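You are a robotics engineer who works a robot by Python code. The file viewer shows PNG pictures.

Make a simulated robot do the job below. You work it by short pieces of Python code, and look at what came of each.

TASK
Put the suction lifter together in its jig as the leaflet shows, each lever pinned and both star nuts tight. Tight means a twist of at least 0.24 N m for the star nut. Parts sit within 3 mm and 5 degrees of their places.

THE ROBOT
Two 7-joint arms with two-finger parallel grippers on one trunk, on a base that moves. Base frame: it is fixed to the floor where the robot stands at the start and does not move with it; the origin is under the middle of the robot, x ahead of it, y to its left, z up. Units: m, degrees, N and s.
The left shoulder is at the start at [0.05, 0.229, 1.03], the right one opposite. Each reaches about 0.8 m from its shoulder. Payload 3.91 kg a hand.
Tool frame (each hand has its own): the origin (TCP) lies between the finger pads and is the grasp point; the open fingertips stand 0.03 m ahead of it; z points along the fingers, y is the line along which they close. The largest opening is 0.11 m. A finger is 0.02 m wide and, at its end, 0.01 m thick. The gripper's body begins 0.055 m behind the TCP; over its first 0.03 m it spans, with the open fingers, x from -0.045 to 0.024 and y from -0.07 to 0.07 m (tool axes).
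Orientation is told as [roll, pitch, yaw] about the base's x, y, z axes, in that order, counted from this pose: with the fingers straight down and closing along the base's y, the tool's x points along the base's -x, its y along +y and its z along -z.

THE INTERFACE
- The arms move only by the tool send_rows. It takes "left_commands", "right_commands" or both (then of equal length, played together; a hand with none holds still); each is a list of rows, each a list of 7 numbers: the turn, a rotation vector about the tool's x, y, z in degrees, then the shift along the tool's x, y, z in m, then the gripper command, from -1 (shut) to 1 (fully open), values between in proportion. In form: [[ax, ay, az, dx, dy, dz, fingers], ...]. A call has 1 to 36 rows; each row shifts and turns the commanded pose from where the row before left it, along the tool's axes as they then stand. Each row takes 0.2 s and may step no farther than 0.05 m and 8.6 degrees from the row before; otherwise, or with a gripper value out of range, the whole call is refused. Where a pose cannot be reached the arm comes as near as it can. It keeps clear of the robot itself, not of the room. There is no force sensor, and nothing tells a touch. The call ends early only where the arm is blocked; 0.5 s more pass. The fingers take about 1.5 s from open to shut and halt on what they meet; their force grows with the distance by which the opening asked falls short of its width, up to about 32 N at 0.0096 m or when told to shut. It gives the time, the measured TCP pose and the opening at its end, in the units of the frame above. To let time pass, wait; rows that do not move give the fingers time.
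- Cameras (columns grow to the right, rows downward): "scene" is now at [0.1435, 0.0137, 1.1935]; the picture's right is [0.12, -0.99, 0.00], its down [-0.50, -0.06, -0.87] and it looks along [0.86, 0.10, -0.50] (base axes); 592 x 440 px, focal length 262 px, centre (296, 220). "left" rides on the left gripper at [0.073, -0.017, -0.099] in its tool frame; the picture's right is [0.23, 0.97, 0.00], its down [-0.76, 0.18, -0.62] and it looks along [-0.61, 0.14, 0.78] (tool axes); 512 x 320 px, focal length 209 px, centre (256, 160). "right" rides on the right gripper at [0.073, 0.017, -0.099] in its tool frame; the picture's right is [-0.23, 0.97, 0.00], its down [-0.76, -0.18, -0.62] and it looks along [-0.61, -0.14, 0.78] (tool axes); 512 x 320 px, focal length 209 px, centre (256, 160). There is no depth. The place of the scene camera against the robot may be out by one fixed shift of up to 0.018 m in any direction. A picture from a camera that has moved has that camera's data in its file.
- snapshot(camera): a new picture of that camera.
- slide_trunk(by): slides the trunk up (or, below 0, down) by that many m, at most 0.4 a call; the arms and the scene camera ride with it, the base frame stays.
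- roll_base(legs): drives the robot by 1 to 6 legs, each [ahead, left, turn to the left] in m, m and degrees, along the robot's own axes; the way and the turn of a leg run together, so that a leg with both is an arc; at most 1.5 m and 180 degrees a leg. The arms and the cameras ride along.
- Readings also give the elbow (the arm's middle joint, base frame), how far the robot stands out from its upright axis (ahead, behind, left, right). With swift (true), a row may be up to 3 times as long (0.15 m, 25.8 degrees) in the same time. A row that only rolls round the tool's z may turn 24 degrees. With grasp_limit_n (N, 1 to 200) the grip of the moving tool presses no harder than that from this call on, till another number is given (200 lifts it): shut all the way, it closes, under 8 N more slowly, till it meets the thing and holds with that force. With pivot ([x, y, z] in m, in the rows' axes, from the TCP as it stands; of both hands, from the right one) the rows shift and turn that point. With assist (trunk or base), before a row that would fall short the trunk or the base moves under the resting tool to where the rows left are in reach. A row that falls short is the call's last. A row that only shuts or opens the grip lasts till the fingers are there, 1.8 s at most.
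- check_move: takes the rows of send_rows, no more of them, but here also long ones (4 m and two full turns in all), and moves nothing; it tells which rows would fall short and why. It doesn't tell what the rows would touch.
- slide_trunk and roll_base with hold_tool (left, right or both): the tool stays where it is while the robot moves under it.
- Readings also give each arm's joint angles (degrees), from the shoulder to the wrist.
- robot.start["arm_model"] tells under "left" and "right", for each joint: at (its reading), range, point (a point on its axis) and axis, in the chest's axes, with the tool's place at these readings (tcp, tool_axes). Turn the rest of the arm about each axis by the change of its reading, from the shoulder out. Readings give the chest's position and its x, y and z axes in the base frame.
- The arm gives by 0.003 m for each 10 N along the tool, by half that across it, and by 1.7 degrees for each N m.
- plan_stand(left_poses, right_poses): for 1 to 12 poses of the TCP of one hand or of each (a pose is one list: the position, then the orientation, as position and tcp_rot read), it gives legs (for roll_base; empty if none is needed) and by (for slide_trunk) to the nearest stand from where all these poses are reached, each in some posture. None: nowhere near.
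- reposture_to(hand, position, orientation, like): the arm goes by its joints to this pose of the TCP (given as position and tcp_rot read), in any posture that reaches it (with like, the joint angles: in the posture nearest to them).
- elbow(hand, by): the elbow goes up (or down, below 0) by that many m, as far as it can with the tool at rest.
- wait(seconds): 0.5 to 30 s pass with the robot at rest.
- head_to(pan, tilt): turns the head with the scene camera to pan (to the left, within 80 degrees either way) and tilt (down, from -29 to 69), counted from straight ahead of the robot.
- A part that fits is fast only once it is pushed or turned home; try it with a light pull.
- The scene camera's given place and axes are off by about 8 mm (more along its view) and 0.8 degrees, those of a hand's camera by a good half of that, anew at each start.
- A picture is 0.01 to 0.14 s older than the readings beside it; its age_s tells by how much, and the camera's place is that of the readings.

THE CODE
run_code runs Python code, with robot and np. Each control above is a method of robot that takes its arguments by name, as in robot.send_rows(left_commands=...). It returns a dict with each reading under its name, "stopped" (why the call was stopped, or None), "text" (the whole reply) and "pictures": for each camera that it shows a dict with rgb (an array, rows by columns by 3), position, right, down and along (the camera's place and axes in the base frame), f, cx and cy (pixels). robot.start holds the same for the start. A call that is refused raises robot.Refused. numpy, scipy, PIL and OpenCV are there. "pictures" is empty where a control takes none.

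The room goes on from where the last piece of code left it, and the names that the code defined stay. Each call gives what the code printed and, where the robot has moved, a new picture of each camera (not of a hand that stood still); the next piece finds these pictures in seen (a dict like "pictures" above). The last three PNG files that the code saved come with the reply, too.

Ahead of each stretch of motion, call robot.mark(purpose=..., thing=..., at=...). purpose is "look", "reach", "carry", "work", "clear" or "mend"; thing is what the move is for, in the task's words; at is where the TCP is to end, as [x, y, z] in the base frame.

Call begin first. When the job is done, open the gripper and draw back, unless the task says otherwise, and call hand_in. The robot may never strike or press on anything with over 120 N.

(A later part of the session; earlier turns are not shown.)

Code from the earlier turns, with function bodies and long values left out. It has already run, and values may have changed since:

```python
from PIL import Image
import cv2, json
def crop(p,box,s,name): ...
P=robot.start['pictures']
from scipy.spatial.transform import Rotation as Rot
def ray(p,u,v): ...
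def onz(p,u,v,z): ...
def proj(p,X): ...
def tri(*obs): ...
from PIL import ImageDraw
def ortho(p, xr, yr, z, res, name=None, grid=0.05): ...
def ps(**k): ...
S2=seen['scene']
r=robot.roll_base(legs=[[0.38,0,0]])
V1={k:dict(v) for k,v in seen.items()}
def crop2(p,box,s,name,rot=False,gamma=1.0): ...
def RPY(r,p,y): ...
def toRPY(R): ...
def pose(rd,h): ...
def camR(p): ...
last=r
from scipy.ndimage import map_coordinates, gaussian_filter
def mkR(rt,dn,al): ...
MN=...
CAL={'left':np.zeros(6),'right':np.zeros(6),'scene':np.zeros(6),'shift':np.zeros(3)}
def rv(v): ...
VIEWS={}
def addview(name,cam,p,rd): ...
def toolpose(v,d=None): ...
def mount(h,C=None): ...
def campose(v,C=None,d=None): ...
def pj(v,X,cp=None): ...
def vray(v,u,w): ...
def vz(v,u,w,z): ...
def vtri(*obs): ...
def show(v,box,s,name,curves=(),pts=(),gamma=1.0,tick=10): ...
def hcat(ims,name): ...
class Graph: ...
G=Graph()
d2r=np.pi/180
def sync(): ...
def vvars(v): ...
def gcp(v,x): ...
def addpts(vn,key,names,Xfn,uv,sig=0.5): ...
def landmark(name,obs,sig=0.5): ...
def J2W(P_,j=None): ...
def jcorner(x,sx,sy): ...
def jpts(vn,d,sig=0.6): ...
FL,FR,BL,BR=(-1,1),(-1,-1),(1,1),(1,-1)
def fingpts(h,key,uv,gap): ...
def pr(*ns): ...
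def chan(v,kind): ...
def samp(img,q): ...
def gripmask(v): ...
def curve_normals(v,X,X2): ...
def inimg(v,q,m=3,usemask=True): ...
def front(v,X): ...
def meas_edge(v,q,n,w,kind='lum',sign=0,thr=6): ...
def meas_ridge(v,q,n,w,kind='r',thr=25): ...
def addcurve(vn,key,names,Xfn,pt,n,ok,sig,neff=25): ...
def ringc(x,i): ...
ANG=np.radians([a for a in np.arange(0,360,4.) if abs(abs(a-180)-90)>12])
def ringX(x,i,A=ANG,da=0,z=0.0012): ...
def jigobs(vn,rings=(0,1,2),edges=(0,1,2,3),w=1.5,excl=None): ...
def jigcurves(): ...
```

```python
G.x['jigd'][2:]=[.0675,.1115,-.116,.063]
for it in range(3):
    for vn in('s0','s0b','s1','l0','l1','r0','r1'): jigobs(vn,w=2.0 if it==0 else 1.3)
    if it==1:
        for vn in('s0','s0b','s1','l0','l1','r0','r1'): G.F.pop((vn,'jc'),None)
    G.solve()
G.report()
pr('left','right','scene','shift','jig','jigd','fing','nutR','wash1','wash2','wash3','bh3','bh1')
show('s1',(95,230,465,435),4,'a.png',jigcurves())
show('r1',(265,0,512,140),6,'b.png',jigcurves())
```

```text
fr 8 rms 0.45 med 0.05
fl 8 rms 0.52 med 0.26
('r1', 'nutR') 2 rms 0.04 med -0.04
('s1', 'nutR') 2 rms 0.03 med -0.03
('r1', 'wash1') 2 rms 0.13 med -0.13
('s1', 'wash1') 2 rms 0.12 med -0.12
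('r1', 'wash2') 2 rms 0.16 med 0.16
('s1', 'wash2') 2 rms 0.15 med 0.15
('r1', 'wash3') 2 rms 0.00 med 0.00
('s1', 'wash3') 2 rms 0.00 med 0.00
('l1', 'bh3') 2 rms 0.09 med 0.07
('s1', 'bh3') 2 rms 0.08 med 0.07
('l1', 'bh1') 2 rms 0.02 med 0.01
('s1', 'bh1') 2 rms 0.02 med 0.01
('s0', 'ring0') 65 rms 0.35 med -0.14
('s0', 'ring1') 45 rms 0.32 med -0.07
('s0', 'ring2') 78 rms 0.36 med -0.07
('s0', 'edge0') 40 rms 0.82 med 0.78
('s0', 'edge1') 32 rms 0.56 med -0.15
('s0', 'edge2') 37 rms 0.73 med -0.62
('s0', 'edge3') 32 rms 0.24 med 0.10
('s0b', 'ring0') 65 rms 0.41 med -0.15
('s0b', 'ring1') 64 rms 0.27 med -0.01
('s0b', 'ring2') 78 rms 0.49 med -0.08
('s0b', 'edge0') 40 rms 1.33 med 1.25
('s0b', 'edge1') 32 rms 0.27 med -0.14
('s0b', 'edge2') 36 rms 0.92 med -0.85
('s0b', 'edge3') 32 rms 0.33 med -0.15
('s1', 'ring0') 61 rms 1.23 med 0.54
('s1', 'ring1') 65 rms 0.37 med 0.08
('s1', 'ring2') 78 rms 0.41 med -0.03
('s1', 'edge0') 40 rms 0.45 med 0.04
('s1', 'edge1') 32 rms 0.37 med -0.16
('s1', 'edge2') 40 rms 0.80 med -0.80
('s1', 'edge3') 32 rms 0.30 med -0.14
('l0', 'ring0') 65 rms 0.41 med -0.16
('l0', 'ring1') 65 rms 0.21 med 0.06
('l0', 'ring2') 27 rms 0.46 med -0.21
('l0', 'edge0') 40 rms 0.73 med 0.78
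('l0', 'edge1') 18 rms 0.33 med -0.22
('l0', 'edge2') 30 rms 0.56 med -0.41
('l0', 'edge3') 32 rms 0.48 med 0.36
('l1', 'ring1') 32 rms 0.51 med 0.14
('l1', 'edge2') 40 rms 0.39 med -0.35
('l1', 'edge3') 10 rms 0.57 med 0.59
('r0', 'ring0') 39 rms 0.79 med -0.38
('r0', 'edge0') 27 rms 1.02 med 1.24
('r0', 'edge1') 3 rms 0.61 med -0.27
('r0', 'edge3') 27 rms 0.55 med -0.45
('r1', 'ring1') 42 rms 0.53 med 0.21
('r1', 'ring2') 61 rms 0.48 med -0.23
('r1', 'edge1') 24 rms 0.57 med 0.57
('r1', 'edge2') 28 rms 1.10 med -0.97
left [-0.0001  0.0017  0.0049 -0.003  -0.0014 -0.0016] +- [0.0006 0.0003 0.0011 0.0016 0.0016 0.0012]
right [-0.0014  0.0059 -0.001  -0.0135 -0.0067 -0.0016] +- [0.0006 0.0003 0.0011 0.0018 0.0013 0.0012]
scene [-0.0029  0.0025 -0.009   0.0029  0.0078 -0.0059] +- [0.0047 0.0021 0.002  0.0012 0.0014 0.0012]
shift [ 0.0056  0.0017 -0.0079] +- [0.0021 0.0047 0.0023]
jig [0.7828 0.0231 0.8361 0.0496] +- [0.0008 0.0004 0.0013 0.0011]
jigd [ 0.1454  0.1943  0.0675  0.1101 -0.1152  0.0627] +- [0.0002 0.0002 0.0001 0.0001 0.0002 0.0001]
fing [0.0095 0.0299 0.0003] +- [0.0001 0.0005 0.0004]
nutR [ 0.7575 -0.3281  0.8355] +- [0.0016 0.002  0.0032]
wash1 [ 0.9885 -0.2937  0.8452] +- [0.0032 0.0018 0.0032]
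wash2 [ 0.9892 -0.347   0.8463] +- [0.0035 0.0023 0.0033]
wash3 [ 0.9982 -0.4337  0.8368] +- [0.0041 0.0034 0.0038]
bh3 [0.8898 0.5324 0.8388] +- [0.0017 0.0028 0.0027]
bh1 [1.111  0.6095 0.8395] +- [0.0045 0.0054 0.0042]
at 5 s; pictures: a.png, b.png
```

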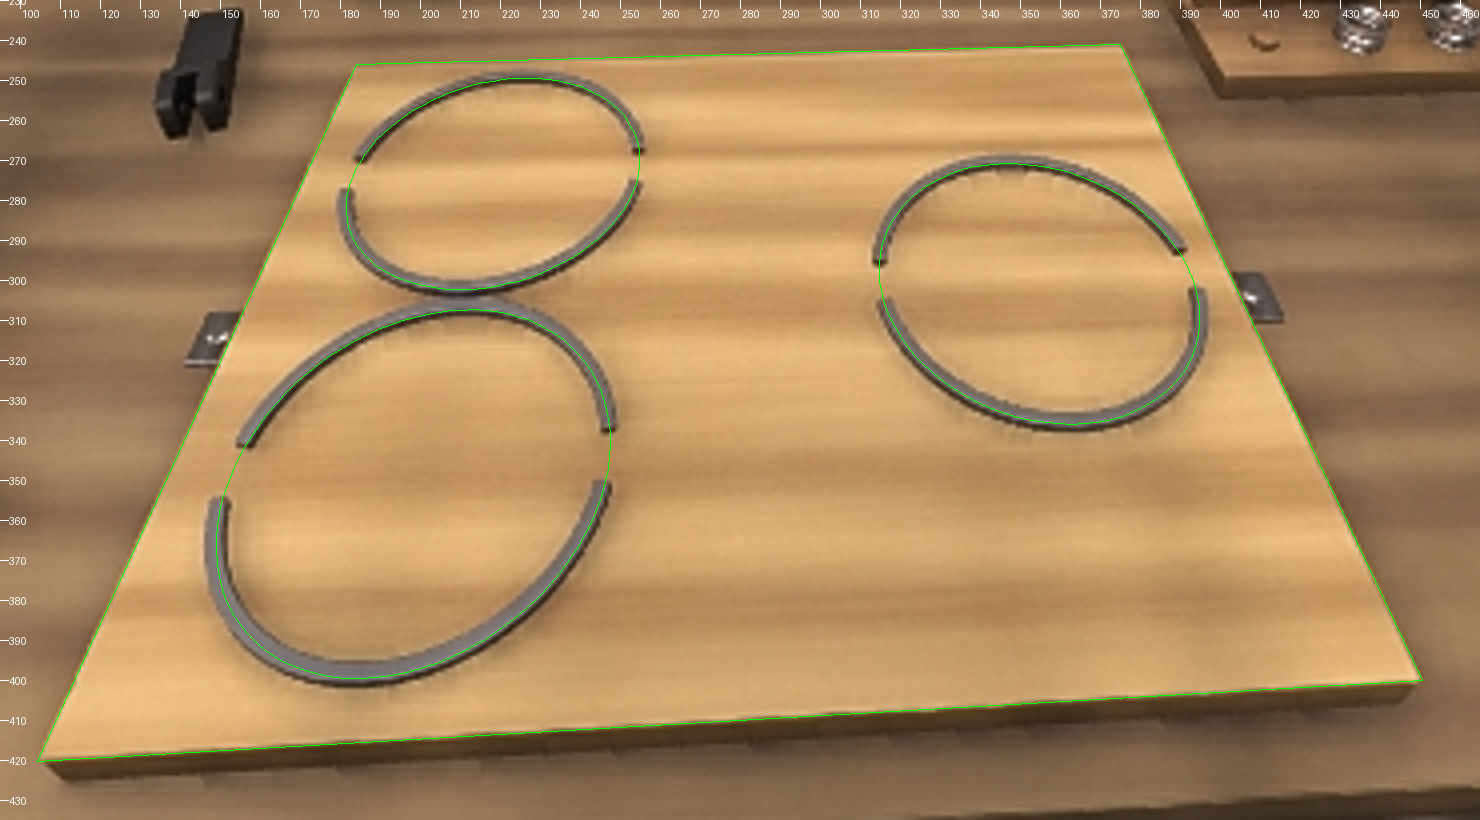

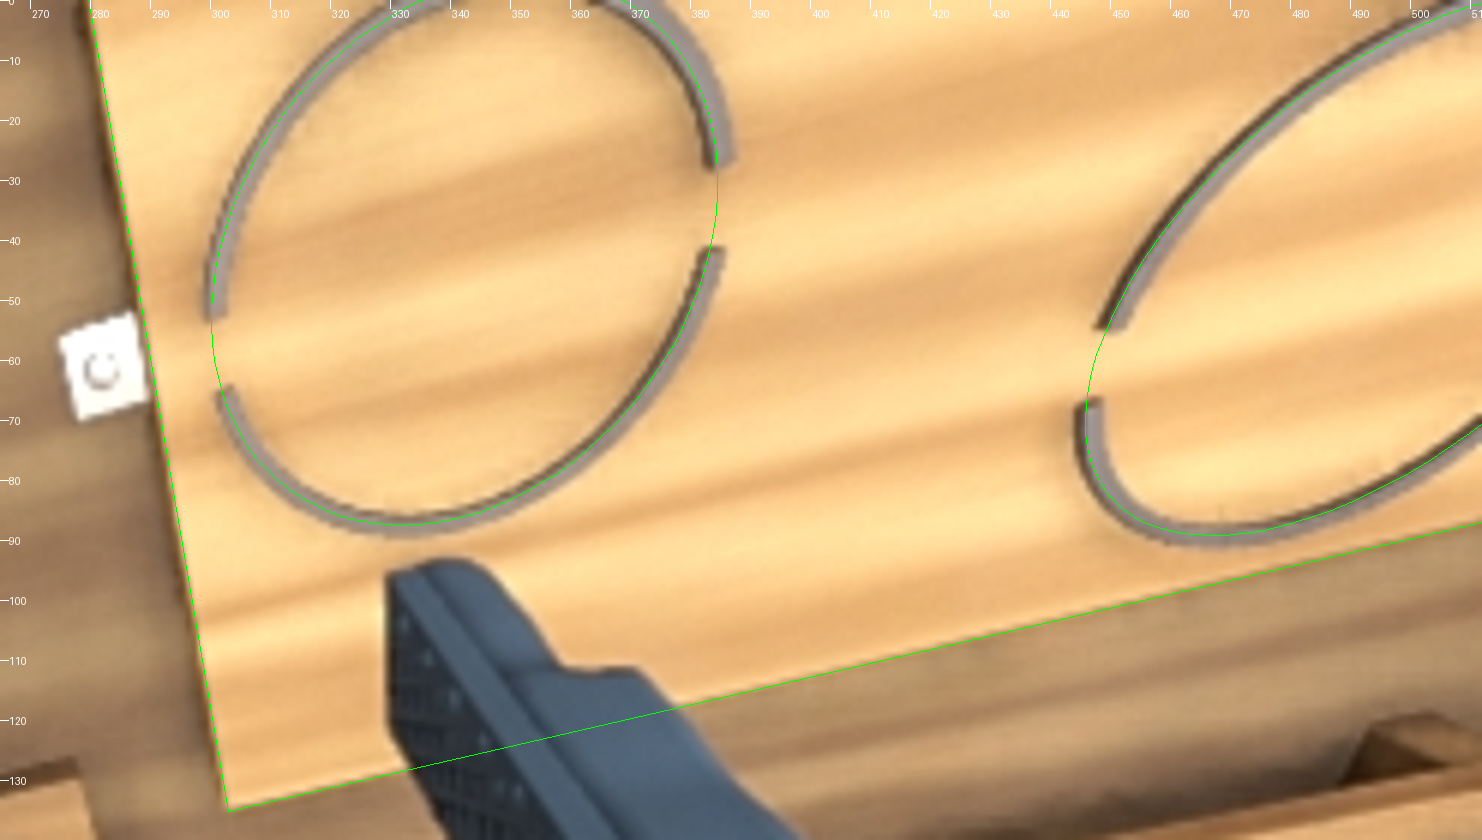

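```python
G.var('jige',[0.0018,0.0],[.002,.001])
def ringX(x,i,A=ANG,da=0,z=None):
    z=x['jige'][0] if z is None else z
    return J2W(ringc(x,i)+np.stack([x['jige'][1]+x['jigd'][5]*np.cos(A+da),x['jigd'][5]*np.sin(A+da),A*0+z],1),x['jig'])
def fixdeps():
    for k,(ns,fn) in G.F.items():
        if isinstance(k,tuple) and k[1].startswith('ring') and 'jige' not in ns: ns.append('jige')
_jo=jigobs
def jigobs(*a,**k): _jo(*a,**k); fixdeps()
for it in range(2):
    for vn in('s0','s0b','s1','l0','l1','r0','r1'): jigobs(vn,w=1.3)
    G.solve()
pr('left','right','scene','shift','jig','jigd','jige','fing')
G.report("'s1'")
s1=VIEWS['s1']
print('jig bottom corner', [ (z,vz(s1,110.5,424.6,z)) for z in(.82,.824)], jcorner(G.x,*FL))
hcat([show('s0b',(40,20,120,85),9,None,gamma=.55),show('l0',(325,115,385,180),9,None,gamma=.55)],'a.png')
hcat([show('s1',(378,165,438,205),12,None,gamma=.55),show('s1',(465,180,530,225),12,None,gamma=.55)],'b.png')
```

```text
left [-0.0008  0.0016  0.0047  0.0011  0.0001  0.0005] +- [0.0006 0.0003 0.0011 0.0017 0.0016 0.0012]
right [-0.0023  0.0056 -0.0011 -0.0076 -0.0062 -0.0019] +- [0.0006 0.0003 0.0011 0.0018 0.0013 0.0012]
scene [-0.0035  0.0023 -0.0093  0.0016  0.0073 -0.0053] +- [0.0047 0.0021 0.002  0.0012 0.0014 0.0012]
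shift [ 0.0053  0.0014 -0.0089] +- [0.0021 0.0047 0.0023]
jig [0.7816 0.0237 0.8338 0.0493] +- [0.0008 0.0004 0.0013 0.0011]
jigd [ 0.1449  0.1948  0.0673  0.1099 -0.1153  0.0626] +- [0.0002 0.0002 0.0001 0.0001 0.0002 0.0001]
jige [0.0028 0.    ] +- [0.0001 0.0001]
fing [0.0094 0.0299 0.0002] +- [0.0001 0.0005 0.0004]
('s1', 'nutR') 2 rms 0.05 med 0.05
('s1', 'wash1') 2 rms 0.06 med -0.06
('s1', 'wash2') 2 rms 0.19 med 0.19
('s1', 'wash3') 2 rms 0.03 med 0.03
('s1', 'bh3') 2 rms 0.24 med -0.21
('s1', 'bh1') 2 rms 0.05 med -0.04
('s1', 'ring0') 63 rms 1.08 med 0.38
('s1', 'ring1') 65 rms 0.36 med -0.06
('s1', 'ring2') 78 rms 0.31 med -0.07
('s1', 'edge0') 40 rms 0.57 med -0.35
('s1', 'edge1') 32 rms 0.28 med -0.13
('s1', 'edge2') 40 rms 0.35 med 0.09
('s1', 'edge3') 32 rms 0.28 med 0.10
jig bottom corner [(0.82, array([0.6277, 0.2103, 0.82  ])), (0.824, array([0.6265, 0.208 , 0.824 ]))] [0.6272 0.2111 0.8338]
at 5 s; pictures: a.png, b.png
```

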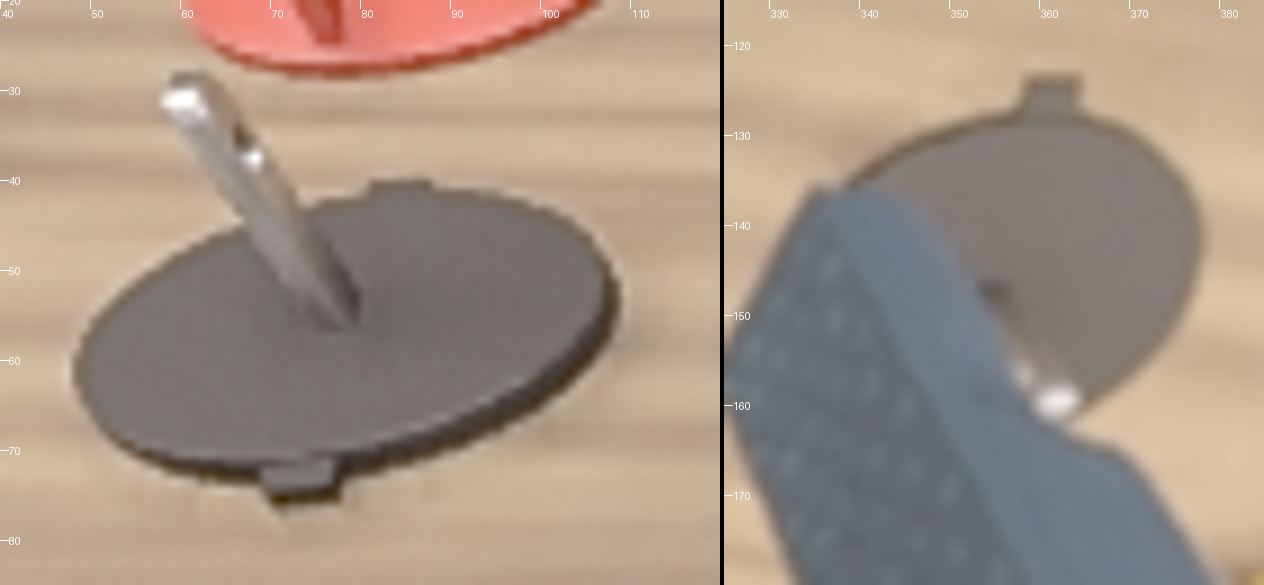

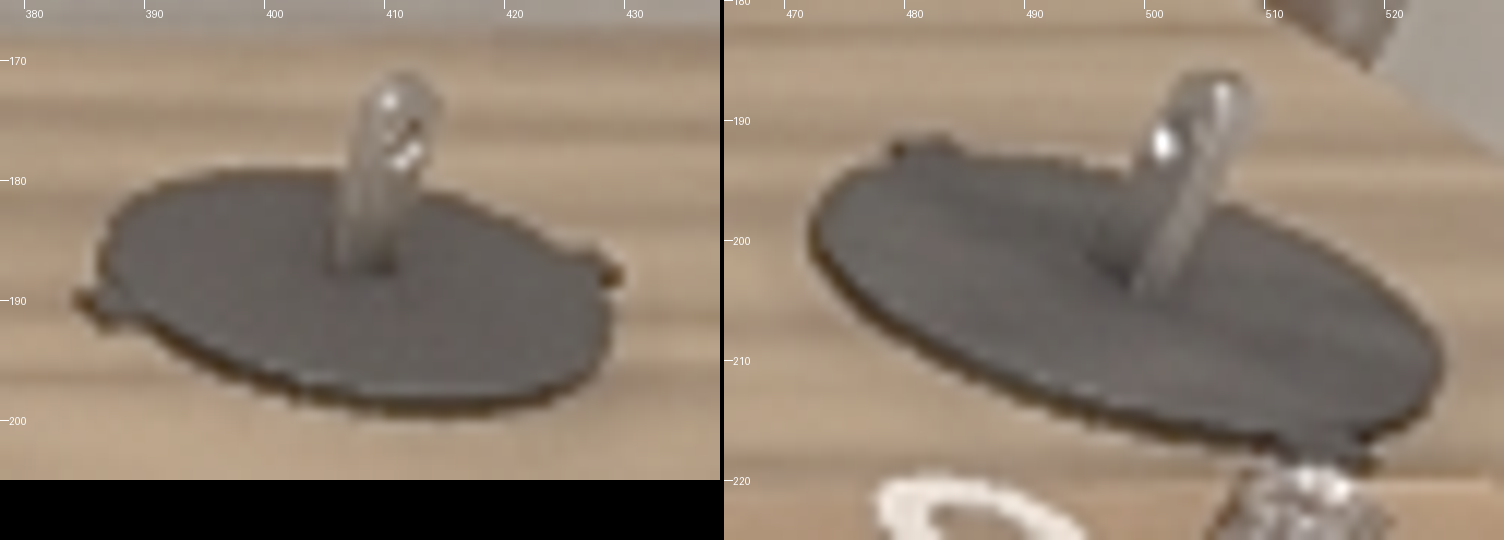

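```python
G.var('tz',[0.819],.002)
G.var('padd',[.0595,.005,.0065,.007],[.002,.001,.002,.002])  # radius, thickness, tab half width, tab length
def O2W(P_,o,z): return np.asarray(P_,float)@rv([0,0,o[2]]).T+np.array([o[0],o[1],z])
def padobs(vn,name,zfn=lambda x:x['tz'][0],zdep=('tz',),w=2,excl=None,sig=0.35):
    v=VIEWS[vn];t,_=campose(v);o=G.x[name]
    A=np.radians([a for a in np.arange(0,360,4.) if abs(abs(a-180)-90)>13])
    c=O2W([0,0,0],o,zfn(G.x)); rad=O2W(np.stack([np.cos(A),np.sin(A),A*0],1),[0,0,o[2]],0)
    top=(((t-c)[None]-rad*G.x['padd'][0])*rad).sum(1)<0
    fn=lambda x,da=0:O2W(np.stack([x['padd'][0]*np.cos(A+da),x['padd'][0]*np.sin(A+da),top*x['padd'][1]],1),[x[name][0],x[name][1],o0],zfn(x))
    o0=float(o[2])
    X=fn(G.x);q,n=curve_normals(v,X,fn(G.x,.01))
    sg=np.sign(((q-pj(v,c))*n).sum(1));n=n*sg[:,None]
    pt,ok=meas_edge(v,q,n,w,'r',1,10);ok&=inimg(v,q,3,v['cam']!='scene')
    st=pj(v,np.linspace(c,c+[0,0,.055],20)); ok&=np.linalg.norm(q[:,None]-st[None],axis=2).min(1)>0.011*v['f']/np.linalg.norm(t-c)+1
    if excl: ok&=~excl(q)
    addcurve(vn,name,[name,'padd']+list(zdep),fn,pt,n,ok,sig,20)
def padcurves(o,z,H=0.052):
    r_,th,tw,tl=G.x['padd'];A=np.linspace(0,2*np.pi,80);C=[]
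    for zz in(0,th): C.append((O2W(np.stack([r_*np.cos(A),r_*np.sin(A),A*0+zz],1),o,z),0))
    for s_ in(1,-1): C.append((O2W([[-tw,s_*r_,th],[-tw,s_*(r_+tl),th],[tw,s_*(r_+tl),th],[tw,s_*r_,th]],o,z),1))
    a,b=.003,.007
    for zz in(th,H): C.append((O2W([[a,b,zz],[a,-b,zz],[-a,-b,zz],[-a,b,zz],[a,b,zz]],o,z),2))
    return C
def yaw_from(v,u1,u2,z):
    a,b=vz(v,*u1,z),vz(v,*u2,z);d=b-a;return (a+b)/2,np.degrees(np.arctan2(d[1],d[0])),np.linalg.norm(d)
tz=0.819
for n,vn,u1,u2 in(('pA','s0b',(74,73.5),(84,40)),('pB','s1',(429,186.8),(385.5,189.7)),('pC','s1',(516,217.5),(481,191.5))):
    c,a,l=yaw_from(VIEWS[vn],u1,u2,tz+.005);print(n,c,a,l)
    G.var(n,[c[0],c[1],np.radians(a-90)],[.02,.02,.2])
for it in range(3):
    for vn,n in(('s0b','pA'),('s0','pA'),('l0','pA'),('s1','pB'),('s1','pC'),('s0','pB'),('s0','pC')): padobs(vn,n,w=3 if it==0 else 1.5)
    G.solve()
pr('tz','padd','pA','pB','pC','jig');G.report("'p")
tz=G.x['tz'][0]
hcat([show('s0b',(40,20,120,85),9,None,padcurves(G.x['pA'],tz),gamma=.55),show('l0',(325,115,385,180),9,None,padcurves(G.x['pA'],tz),gamma=.55)],'a.png')
hcat([show('s1',(378,165,438,205),12,None,padcurves(G.x['pB'],tz),gamma=.55),show('s1',(465,180,530,225),12,None,padcurves(G.x['pC'],tz),gamma=.55)],'b.png')
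```

```text
pA [0.6992 0.4695 0.824 ] 13.910956354167286 0.13427326431635725
pB [ 1.1906 -0.3234  0.824 ] 98.3133137786432 0.1348271812977294
pC [ 1.1076 -0.5318  0.824 ] 3.6825273219666514 0.13182967678007126
tz [0.8181] +- [0.0011]
padd [0.0585 0.0064 0.0065 0.007 ] +- [0.0002 0.0003 0.002  0.002 ]
pA [ 0.701   0.4723 -1.328 ] +- [0.0009 0.0009 0.2   ]
pB [ 1.1922 -0.3241  0.1451] +- [0.0016 0.001  0.2   ]
pC [ 1.1077 -0.5341 -1.5065] +- [0.0016 0.0012 0.2   ]
jig [0.7814 0.0237 0.8343 0.0493] +- [0.0007 0.0003 0.0011 0.001 ]
('s0b', 'pA') 74 rms 0.20 med -0.18
('s0', 'pA') 72 rms 0.15 med 0.00
('l0', 'pA') 39 rms 0.23 med -0.00
('s1', 'pB') 71 rms 0.18 med -0.00
('s1', 'pC') 73 rms 0.27 med 0.00
('s0', 'pB') 72 rms 0.40 med -0.00
('s0', 'pC') 73 rms 0.39 med 0.01
at 5 s; pictures: a.png, b.png
```

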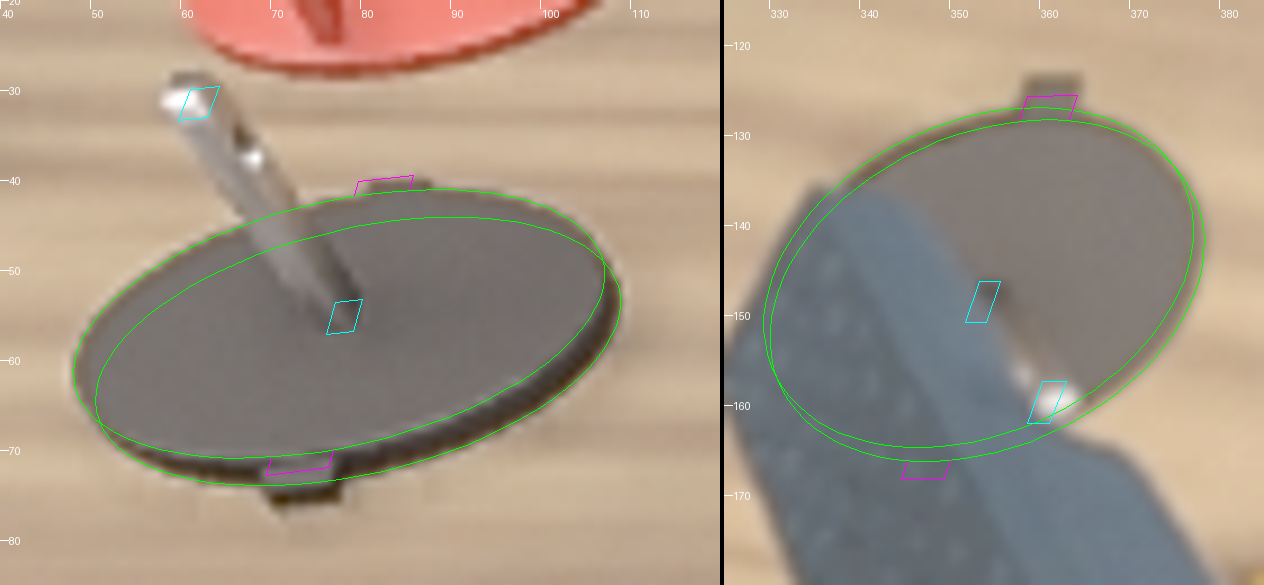

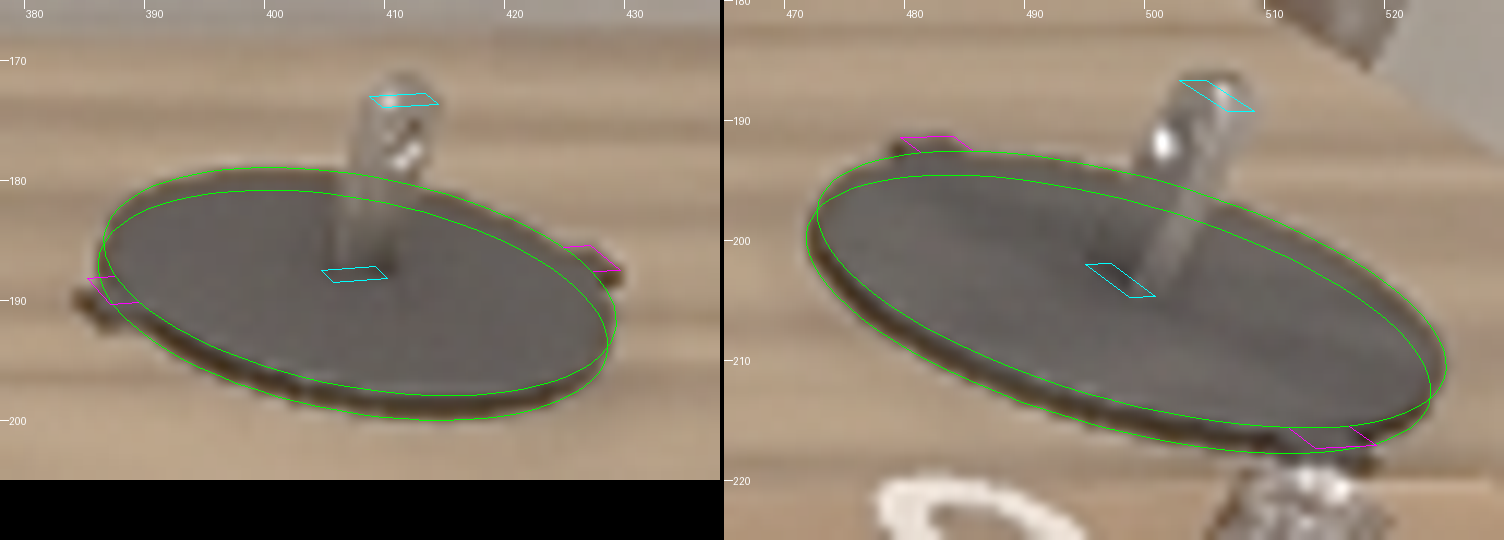

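```python
from scipy.interpolate import PchipInterpolator
from scipy.spatial.transform import Slerp
CMD={}
def setcmd_from(vl=None,vr=None):
    for h,v in(('left',vl),('right',vr)):
        if v is not None: t,Rm=toolpose(v); CMD[h]=[t.copy(),Rm.copy(),CMD[h][2] if h in CMD else 1.0]
setcmd_from(VIEWS['l1'],VIEWS['r1'])
def g_of(gap): return float(np.clip(gap/0.055-1,-1,1))
def ang(Ra,Rb): return np.degrees(np.linalg.norm(Rot.from_matrix(Ra.T@Rb).as_rotvec()))
def path(start,wps,v=0.04,w=7.5,n=None,ease=True):
    """wps: list of (pos,R,grip[,speed]); None keeps the value. Gives poses, one a row."""
    Ps=[np.array(start[0],float)];Rs=[start[1]];Gs=[start[2]];T=[0]
    for wp in wps:
        p=Ps[-1] if wp[0] is None else np.array(wp[0],float);Rm=Rs[-1] if wp[1] is None else wp[1];g=Gs[-1] if wp[2] is None else wp[2]
        vv=wp[3] if len(wp)>3 else v
        T.append(T[-1]+max(np.linalg.norm(p-Ps[-1])/vv,ang(Rs[-1],Rm)/w,0.3));Ps.append(p);Rs.append(Rm);Gs.append(g)
    T=np.array(T);fp=PchipInterpolator(T,np.array(Ps));sl=Slerp(T,Rot.from_matrix(Rs))
    N=n or max(1,int(np.ceil(T[-1]+(1.5 if ease and T[-1]>1 else 0))))
    while True:
        u=np.arange(1,N+1)/N
        if ease and N>2:
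            a=min(0.5,1.5/N);u=np.where(u<a,u*u/(2*a),np.where(u>1-a,1-a-(1-u)**2/(2*a),u-a/2))/(1-a)
        tt=np.clip(u*T[-1],0,T[-1])
        out=[(p,Rm,float(g)) for p,Rm,g in zip(fp(tt),sl(tt).as_matrix(),np.interp(tt,T,Gs))]
        pp=[start]+out
        if all(np.linalg.norm(b[0]-a[0])<0.049 and ang(a[1],b[1])<8.5 for a,b in zip(pp,pp[1:])): return out
        N+=1
def rows_of(start,poses):
    rows=[];p,Rm=start[0],start[1]
    for q,Rq,g in poses:
        rows.append([float(x) for x in (*np.degrees(Rot.from_matrix(Rm.T@Rq).as_rotvec()),*(Rm.T@(q-p)),g)]);p,Rm=q,Rq
    return rows
def plan(left=None,right=None,**k):
    W={h:w_ for h,w_ in(('left',left),('right',right)) if w_}
    PP={h:path(CMD[h],w_,**k) for h,w_ in W.items()}
    N=max(len(p) for p in PP.values())
    for h in PP:
        if len(PP[h])<N: PP[h]=path(CMD[h],W[h],**{**k,'n':N})
    N=max(len(p) for p in PP.values())
    for h in PP: PP[h]+= [PP[h][-1]]*(N-len(PP[h]))
    return PP
def check(left=None,right=None,**k):
    PP=plan(left,right,**k)
    if len(next(iter(PP.values())))>36: PP={h:p[1::2]+[p[-1]] for h,p in PP.items()}
    r=robot.check_move(**{h+'_commands':rows_of(CMD[h],p) for h,p in PP.items()})
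    print(len(next(iter(PP.values()))),'rows:',r['text'])
cnt={'n':1}
LV={}
def reg(r,cams=None):
    global last
    last=r;cnt['n']+=1
    for c,p in r['pictures'].items(): LV[c]=addview(c[0]+str(cnt['n']),c,p,r)
def status(r,hands):
    for h in hands:
        t,Rm=pose(r,h)
        if h in r['pictures']: t,Rm=toolpose(LV[h])
        print(h,'pos',t,'rpy',toRPY(Rm).round(1),'gap',r[h+'_finger_gap'],'| off cmd mm',((t-CMD[h][0])*1000).round(1),'deg',np.degrees(Rot.from_matrix(Rm@CMD[h][1].T).as_rotvec()).round(2),'\n   joints',r[h+'_joint angles'],'elbow',r[h+'_elbow'])
    print('t',r['t'],'stopped',r['stopped'],'chest',r['chest position'],'views',[LV[c]['name'] for c in r['pictures']])
def send(PP,quiet=False,**kw):
    N=len(next(iter(PP.values())))
    for i in range(0,N,36):
        r=robot.send_rows(**{h+'_commands':rows_of(CMD[h],p[i:i+36]) for h,p in PP.items()},**kw)
        for h,p in PP.items(): q=p[i:i+36][-1];CMD[h]=[q[0].copy(),q[1].copy(),q[2]]
        reg(r)
        if r['stopped']: print('STOPPED',r['text']);break
    if not quiet: status(r,list(PP))
    return r
def go(left=None,right=None,limit=None,quiet=False,**k):
    return send(plan(left,right,**k),quiet,**({'grasp_limit_n':limit} if limit else {}))
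def grip(h,g,limit=None,quiet=False):
    return send({h:[(CMD[h][0],CMD[h][1],g)]},quiet,**({'grasp_limit_n':limit} if limit else {}))
def snap(c):
    r=robot.snapshot(camera=c);rr={**last,**r};cnt['n']+=1
    LV[c]=addview(c[0]+str(cnt['n']),c,r['pictures'][c],rr);return LV[c]
def W_(*a): return np.array(a,float)
jy=np.degrees(G.x['jig'][3])
ring=[J2W(ringc(G.x,i)) for i in range(3)];print(ring,jy)
check(left=[(W_(0.701,0.472,0.935),RPY(0,0,14),g_of(.045))])
check(left=[(W_(0.701,0.472,0.935),RPY(0,0,14),g_of(.045)),(W_(0.701,0.472,0.87),None,None),(W_(0.701,0.472,0.935),None,None),(ring[0]+[0,0,.09],RPY(0,0,92.8),None),(ring[0]+[0,0,.05],None,None)])
```

```text
[array([0.7088, 0.1301, 0.8343]), array([0.8432, 0.1368, 0.8343]), array([ 0.7871, -0.0914,  0.8343])] 2.827439753965496
13 rows: every row is in reach
32 rows: left hand would fall short: row 12 (row 12: joint 1, 6 at its end (1 is at the shoulder); short by 0.009 m and 0.0 degrees; another posture of the arm reaches the last pose; with assist the robot looks for a place from which the rows are in reach)
at 5 s; pictures: scene
```

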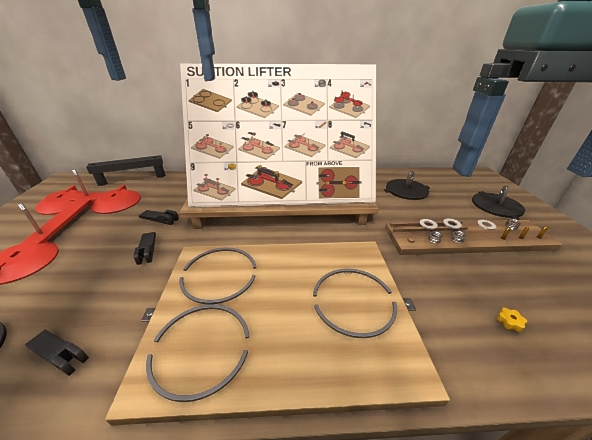

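```python
AM=robot.start['arm_model']
def rodr(a,t):
    K=np.array([[0,-a[2],a[1]],[a[2],0,-a[0]],[-a[1],a[0],0]]);return np.eye(3)+np.sin(t)*K+(1-np.cos(t))*K@K
for h in AM:
    m=AM[h];m['ax']=[np.array(a)/np.linalg.norm(a) for a in m['axis']];m['pt']=np.array(m['point']);m['rg']=np.array(m['range']);m['TR']=mkR(*m['tool_axes'])
def fk(h,q,full=False):
    m=AM[h];Rm=np.eye(3);t=np.zeros(3);ps=[];axs=[]
    for i in range(7):
        ps.append(Rm@m['pt'][i]+t);axs.append(Rm@m['ax'][i])
        Ri=rodr(m['ax'][i],np.radians(q[i]-m['at'][i]));t=t+Rm@(m['pt'][i]-Ri@m['pt'][i]);Rm=Rm@Ri
    out=(Rm@np.array(m['tcp'])+t,Rm@m['TR'])
    return out+(np.array(ps),np.array(axs)) if full else out
def ik(h,p,Rm,chest,q0,head=0,it=60,center=0.3):
    m=AM[h];Rz=rv([0,0,np.radians(head)]);p=Rz.T@(np.array(p)-chest);Rm=Rz.T@Rm;q=np.array(q0,float);lo,hi=m['rg'].T
    for k in range(it):
        t,Rt,ps,axs=fk(h,q,True);e=np.r_[p-t,0.3*Rot.from_matrix(Rm@Rt.T).as_rotvec()]
        J=np.vstack([np.cross(axs,t-ps).T,0.3*axs.T]);Jp=J.T@np.linalg.inv(J@J.T+1e-4*np.eye(6))
        u=(q-(lo+hi)/2)/((hi-lo)/2);dq=Jp@e+(np.eye(7)-Jp@J)@(-center*u**5)*(k<it-10)
        dq*=min(1,.25/max(abs(dq).max(),1e-9));q=np.clip(q+np.degrees(dq),lo,hi)
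    t,Rt,ps,_=fk(h,q,True)
    return q,np.linalg.norm(p-t)+0.3*np.radians(ang(Rm,Rt)),np.minimum(q-lo,hi-q).min(),Rz@ps[3]+chest
def ikp(h,lst,chest,q0=None,head=0):
    q=q0 or last[h+'_joint angles']
    for nm,p,o in lst:
        q,e,mg,el=ik(h,p,RPY(*o) if len(np.shape(o))==1 else o,np.array(chest),q,head);print('  %-8s'%nm,q.round(0),'err %.3f margin %.0f'%(e,mg),'elbow',el.round(2))
for ch in([.44,-.02,1.03],[.44,-.02,1.13],[.44,-.02,1.2]):
    print(ch)
    ikp('left',[('pA',[.701,.472,.87],[0,0,14]),('r0',ring[0]+[0,0,.09],[0,0,93]),('r1',ring[1]+[0,0,.09],[0,0,93]),('body',[1.0,.53,.87],[0,0,10]),('nut',[.776,.13,.97],[0,0,93])],ch)
    ikp('right',[('pC',[1.108,-.534,.87],[0,-25,4]),('pB',[1.192,-.324,.87],[0,-35,8]),('spr',[1,-.49,.87],[0,0,0]),('r2',ring[2]+[0,0,.1],[0,0,0]),('r1',ring[1]+[0,0,.1],[0,0,0]),('r0',ring[0]+[0,0,.1],[0,0,0])],ch)
```

```text
[0.44, -0.02, 1.03]
  pA       [  60.  113.  -63.  120.  -81.   83. -157.] err 0.000 margin 15 elbow [0.4  0.5  1.09]
  r0       [115.  49. -94. 140. -68.  87.   3.] err 0.000 margin 4 elbow [0.69 0.43 1.12]
  r1       [ 112.   43. -100.  113.  -74.   89.  -19.] err 0.000 margin 26 elbow [0.71 0.41 1.12]
  body     [  94.   45.  -92.   26.  -89.   93. -172.] err 0.088 margin 0 elbow [0.72 0.41 1.05]
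  nut      [121.  46. -97. 124. -64.  91. -10.] err 0.000 margin 20 elbow [0.69 0.42 1.14]
  pC       [  90.   36.  -80.   16.  -89.   70. -172.] err 0.179 margin 0 elbow [ 0.75 -0.42  1.03]
  pB       [  89.   23.  -87.   29.  -91.   55. -172.] err 0.054 margin 0 elbow [ 0.78 -0.35  1.03]
  spr      [  95.   51.  -94.   53.  -88.   92. -172.] err 0.034 margin 0 elbow [ 0.7  -0.48  1.05]
  r2       [114.  30. -97. 118. -69.  85. -95.] err 0.000 margin 26 elbow [ 0.74 -0.39  1.14]
  r1       [ 110.  -14.  -96.   67.  -68.   88. -101.] err 0.000 margin 9 elbow [ 0.77 -0.15  1.13]
  r0       [117. -12. -93.  93. -64.  80. -77.] err 0.000 margin 11 elbow [ 0.76 -0.16  1.17]
[0.44, -0.02, 1.13]
  pA       [  52.  109.  -75.  119.  -90.   66. -154.] err 0.000 margin 18 elbow [0.43 0.51 1.18]
  r0       [ 95.  49. -99. 143. -92.  84.   7.] err 0.000 margin 1 elbow [0.71 0.43 1.14]
  r1       [ 95.  44. -99. 115. -89.  83. -16.] err 0.000 margin 29 elbow [0.73 0.41 1.15]
  body     [  82.   43.  -87.   22.  -90.   83. -172.] err 0.098 margin 0 elbow [0.73 0.41 1.1 ]
  nut      [104.  47. -99. 129. -82.  85.  -6.] err 0.000 margin 15 elbow [0.71 0.42 1.18]
  pC       [  79.   33.  -76.   10.  -86.   60. -172.] err 0.210 margin 0 elbow [ 0.76 -0.4   1.08]
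  pB       [  79.   17.  -83.   18.  -90.   46. -172.] err 0.096 margin 0 elbow [ 0.79 -0.32  1.07]
  spr      [  82.   50.  -90.   51.  -90.   82. -172.] err 0.038 margin 0 elbow [ 0.7  -0.47  1.1 ]
  r2       [  99.   30. -101.  121.  -86.   81.  -90.] err 0.000 margin 23 elbow [ 0.76 -0.39  1.17]
  r1       [ 96. -14. -98.  70. -82.  83. -97.] err 0.000 margin 9 elbow [ 0.79 -0.16  1.16]
  r0       [100. -14. -98.  96. -81.  79. -72.] err 0.000 margin 9 elbow [ 0.78 -0.16  1.18]
[0.44, -0.02, 1.2]
  pA       [  41.  102.  -77.  114.  -96.   54. -151.] err 0.000 margin 21 elbow [0.46 0.52 1.24]
  r0       [  78.   49. -100.  140. -109.   84.    6.] err 0.000 margin 4 elbow [0.7  0.43 1.15]
  r1       [  83.   44.  -98.  113. -100.   80.  -16.] err 0.000 margin 31 elbow [0.73 0.41 1.17]
  body     [  74.   39.  -84.   15.  -89.   76. -172.] err 0.123 margin 0 elbow [0.73 0.39 1.13]
  nut      [ 90.  47. -99. 129. -95.  83.  -5.] err 0.000 margin 15 elbow [0.72 0.42 1.2 ]
  pC       [  71.   36.  -77.   19.  -85.   53. -172.] err 0.210 margin 0 elbow [ 0.74 -0.42  1.12]
  pB       [  72.   13.  -81.    9.  -87.   40. -172.] err 0.151 margin 0 elbow [ 0.78 -0.3   1.11]
  spr      [  74.   46.  -88.   44.  -91.   75. -172.] err 0.054 margin 0 elbow [ 0.71 -0.46  1.14]
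  r2       [  88.   30. -103.  119.  -98.   79.  -90.] err 0.000 margin 25 elbow [ 0.77 -0.39  1.18]
  r1       [ 85. -14. -99.  68. -92.  81. -98.] err 0.000 margin 9 elbow [ 0.78 -0.15  1.17]
  r0       [  87.  -14. -101.   94.  -94.   80.  -71.] err 0.000 margin 9 elbow [ 0.79 -0.16  1.18]
at 5 s; pictures: none, as the robot has not moved
```

```python
robot.mark(purpose='reach',thing='first suction pad',at=[0.701,0.472,0.87])
r=robot.slide_trunk(by=0.08,hold_tool='both');reg(r);status(r,['left','right'])
check(left=[(W_(0.701,0.472,0.935),RPY(0,0,14),g_of(.045)),(W_(0.701,0.472,0.87),None,None),(W_(0.701,0.472,0.935),None,None),(ring[0]+[0,0,.09],RPY(0,0,92.8),None),(ring[0]+[0,0,.05],None,None)])
```

```text
left pos [0.9124 0.1786 1.1624] rpy [-0.1  0.   0.1] gap 0.1098 | off cmd mm [ 1.8  0.5 -0.6] deg [-0.09  0.03  0.02] 
   joints [124.3, 24.5, -104.6, 62.8, -62.5, 104.4, -142.1] elbow [0.6716, 0.3401, 1.2681]
right pos [ 0.763  -0.2251  1.0989] rpy [-0.1  0.   0.1] gap 0.1102 | off cmd mm [ 1.4 -0.5 -0.6] deg [-0.05 -0.    0.03] 
   joints [116.1, 53.9, -87.2, 111.3, -66.3, 106.1, -118.8] elbow [0.6111, -0.4661, 1.1966]
t 7.0 stopped None chest [0.3828, 0.0008, 1.1099] views []
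32 rows: every row is in reach
at 7 s; pictures: scene
```

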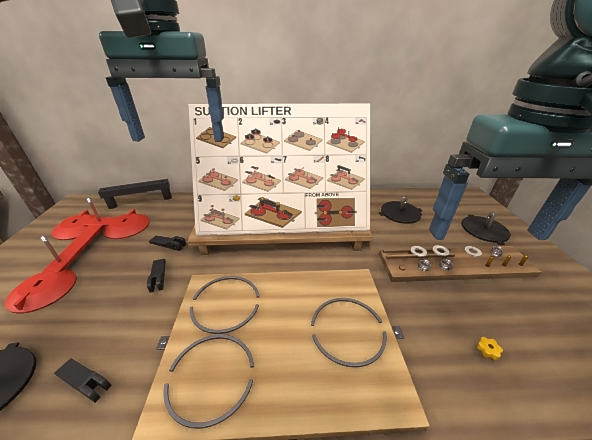

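```python
LV['scene']=addview('s2','scene',seen['scene'],last)
for h in('left','right'): t,Rm=pose(last,h);CMD[h][0]=t
robot.mark(purpose='reach',thing='first suction pad',at=[0.701,0.472,0.87])
r=go(left=[(W_(0.72,0.44,0.99),RPY(0,0,12),g_of(.055)),(W_(0.701,0.472,0.92),RPY(0,0,14),g_of(.045))])
show(LV['left'],(150,20,370,220),5,'a.png',padcurves(G.x['pA'],tz),gamma=.6)
```

```text
left pos [0.701  0.4715 0.922 ] rpy [-0.1  0.1 14. ] gap 0.0445 | off cmd mm [ 0.  -0.5  2. ] deg [-0.12  0.07  0.  ] 
   joints [119.7, 99.1, -115.8, 114.9, -92.5, 95.2, -149.5] elbow [0.4078, 0.5368, 1.0843]
t 10.3 stopped None chest [0.3815, 0.0006, 1.1076] views []
Traceback (most recent call last):
  File "code20", line 6, in <module>
    show(LV['left'],(150,20,370,220),5,'a.png',padcurves(G.x['pA'],tz),gamma=.6)
         ~~^^^^^^^^
KeyError: 'left'
at 10 s; pictures: scene, left
```

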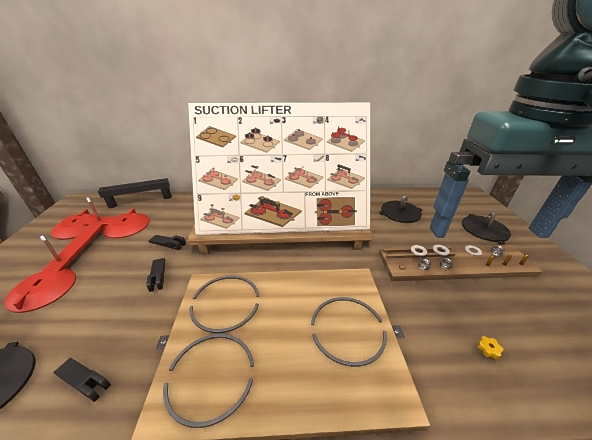

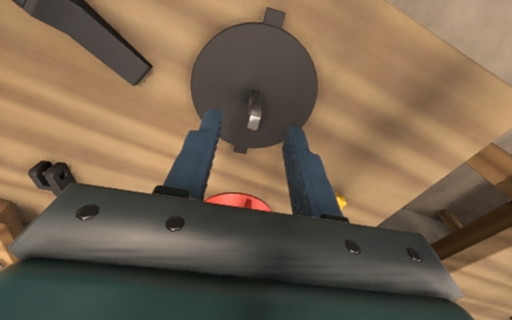

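```python
r=robot.snapshot(camera='left');print(r.keys());print(r['text']);print(r['pictures']['left']['position'],seen['left']['position'])
v=snap('left');print(v['name'],toolpose(v)[0])
show(v,(170,0,340,170),7,'a.png',padcurves(G.x['pA'],tz),gamma=.6)
```

```text
dict_keys(['stopped', 'text', 'taken', 'pictures'])
taken
[0.6315 0.4375 1.0193] [0.6315 0.4375 1.0193]
l4 [0.6996 0.4714 0.9211]
at 10 s; pictures: a.png
```

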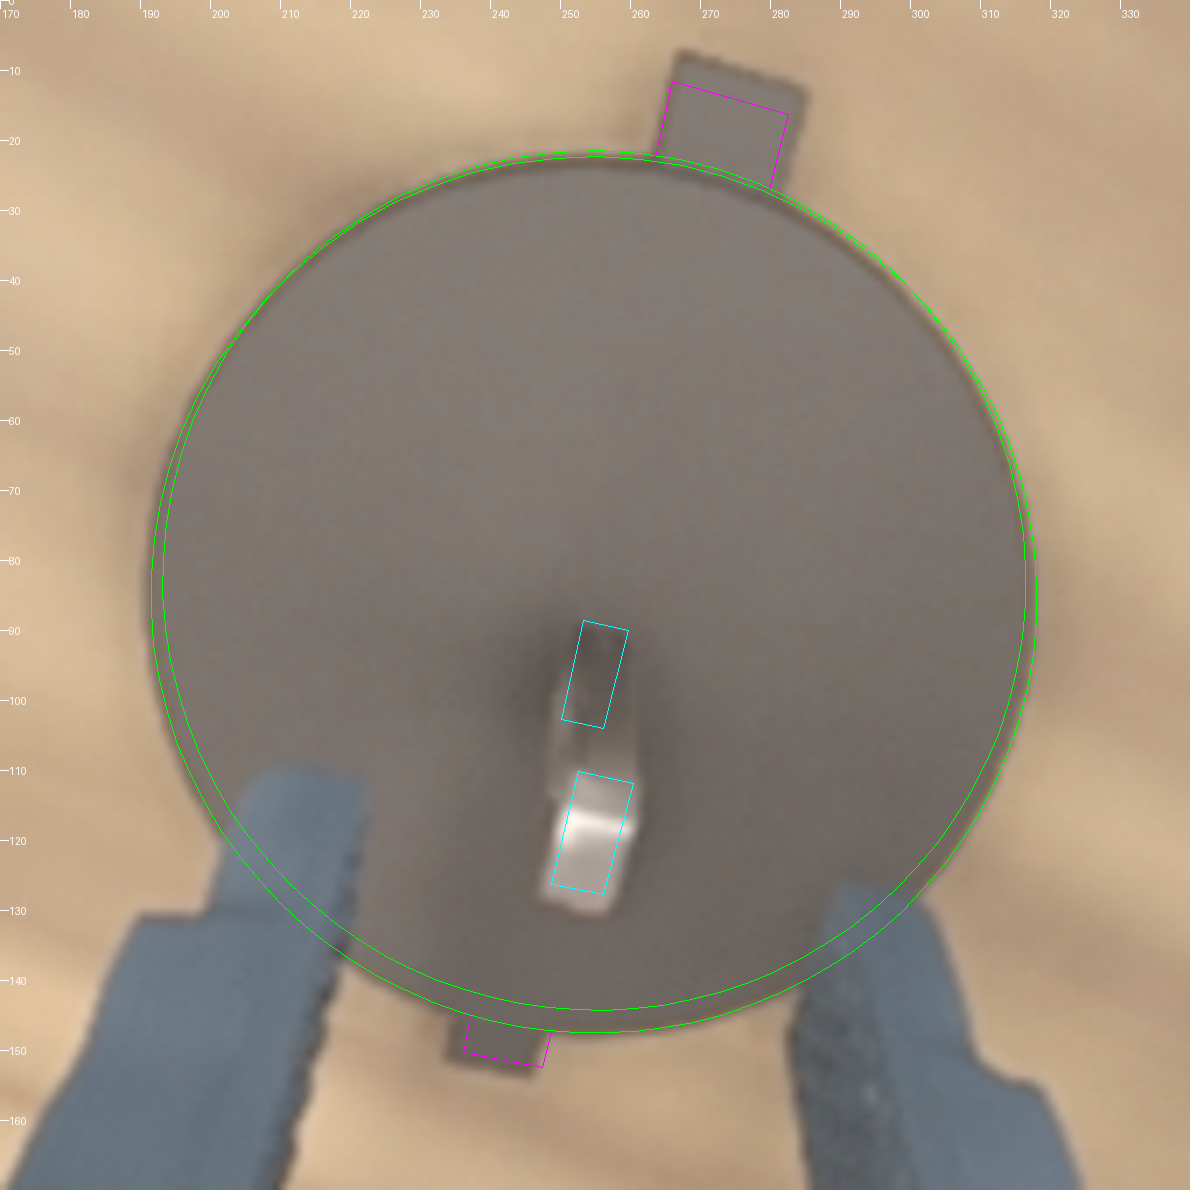

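```python
def status(r,hands):
    for h in hands:
        t,Rm=toolpose(LV[h]) if h in LV and LV[h].get('t')==r['t'] else pose(r,h)
        print(h,'pos',t,'rpy',toRPY(Rm).round(1),'gap',r[h+'_finger_gap'],'| off cmd mm',((t-CMD[h][0])*1000).round(1),'deg',np.degrees(Rot.from_matrix(Rm@CMD[h][1].T).as_rotvec()).round(2),'\n   joints',r[h+'_joint angles'],'elbow',r[h+'_elbow'])
    print('t',r['t'],'stopped',r['stopped'],'chest',r['chest position'],'views',[v['name'] for v in LV.values() if v.get('t')==r['t']])
def snap(c):
    r=robot.snapshot(camera=c)
    LV[c]=addview(c[0]+str(cnt['n']),c,r['pictures'][c],last);LV[c]['t']=last['t']
    if c in CMD: LV[c]['cmd']=[CMD[c][0].copy(),CMD[c][1].copy(),CMD[c][2]]
    return LV[c]
def send(PP,quiet=False,**kw):
    N=len(next(iter(PP.values())))
    for i in range(0,N,36):
        r=robot.send_rows(**{h+'_commands':rows_of(CMD[h],p[i:i+36]) for h,p in PP.items()},**kw)
        for h,p in PP.items(): q=p[i:i+36][-1];CMD[h]=[q[0].copy(),q[1].copy(),q[2]]
        reg(r)
        if r['stopped']: print('STOPPED',r['text']);raise RuntimeError('stopped')
    if not quiet:
        for h in PP: snap(h)
        snap('scene');status(r,list(PP))
    return r
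G.pr['padd'][0][2:]=[.0075,.01]
def tabobs(vn,name,uv,zfn=lambda x:x['tz'][0],zdep=('tz',)):
    # uv: outer corners of the tabs, matched to the nearest model corner
    cs=[(a,b) for a in(1,-1) for b in(1,-1)]
    f=lambda x,ks:O2W([[a*x['padd'][2],b*(x['padd'][0]+x['padd'][3]),0.002] for a,b in ks],x[name],zfn(x))
    q=pj(VIEWS[vn],f(G.x,cs));ks=[cs[np.linalg.norm(q-u,axis=1).argmin()] for u in np.array(uv)]
    addpts(vn,'tab'+name,[name,'padd']+list(zdep),lambda x:f(x,ks),uv,0.5)
tabobs('l4','pA',[(266.8,7.0),(285.6,13.0),(233.3,151.3),(246.0,154.0)])
padobs('l4','pA',w=2,excl=lambda q:(q[:,1]>105)&((abs(q[:,0]-208)<18)|(abs(q[:,0]-293)<16)))
jigobs('s2')
G.solve();pr('left','tz','padd','pA','jig','v_l4');G.report('l4');print(np.degrees(G.x['pA'][2])+90)
pA=G.x['pA'].copy();tz=G.x['tz'][0]
```

```text
left [-0.0006  0.0016  0.0046  0.0009 -0.0003  0.0006] +- [0.0005 0.0003 0.0009 0.0015 0.0014 0.0011]
tz [0.8186] +- [0.0011]
padd [0.0587 0.006  0.0075 0.01  ] +- [0.0002 0.0003 0.0002 0.0002]
pA [ 0.7016  0.4721 -1.3492] +- [0.0007 0.0005 0.0037]
jig [0.7815 0.0236 0.8346 0.0489] +- [0.0007 0.0003 0.0011 0.0009]
v_l4 [-0.0002  0.     -0.0003  0.      0.0003  0.    ] +- [0.0003 0.0003 0.0003 0.0012 0.0012 0.0012]
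('l4', 'tabpA') 8 rms 0.72 med -0.15
('l4', 'pA') 55 rms 0.19 med -0.03
12.694557438589683
at 10 s; pictures: none, as the robot has not moved
```

```python
yA=np.degrees(pA[2])+90
gp=W_(pA[0],pA[1],tz+0.052)
go(left=[(gp,RPY(0,0,yA),g_of(.026))],v=0.025,quiet=True)
r=grip('left',-1)
show(LV['left'],(150,0,370,200),6,'a.png',padcurves(G.x['pA'],tz),gamma=.6)
```

```text
left pos [0.7015 0.472  0.8708] rpy [-0.   0.2 12.7] gap 0.008 | off cmd mm [-0.  -0.1  0.3] deg [-0.05  0.16  0.03] 
   joints [114.1, 98.3, -120.3, 113.8, -95.6, 85.6, -150.7] elbow [0.4098, 0.5365, 1.0884]
t 12.3 stopped None chest [0.3815, 0.0006, 1.1076] views ['s6', 'l6']
at 12 s; pictures: scene, left, a.png
```

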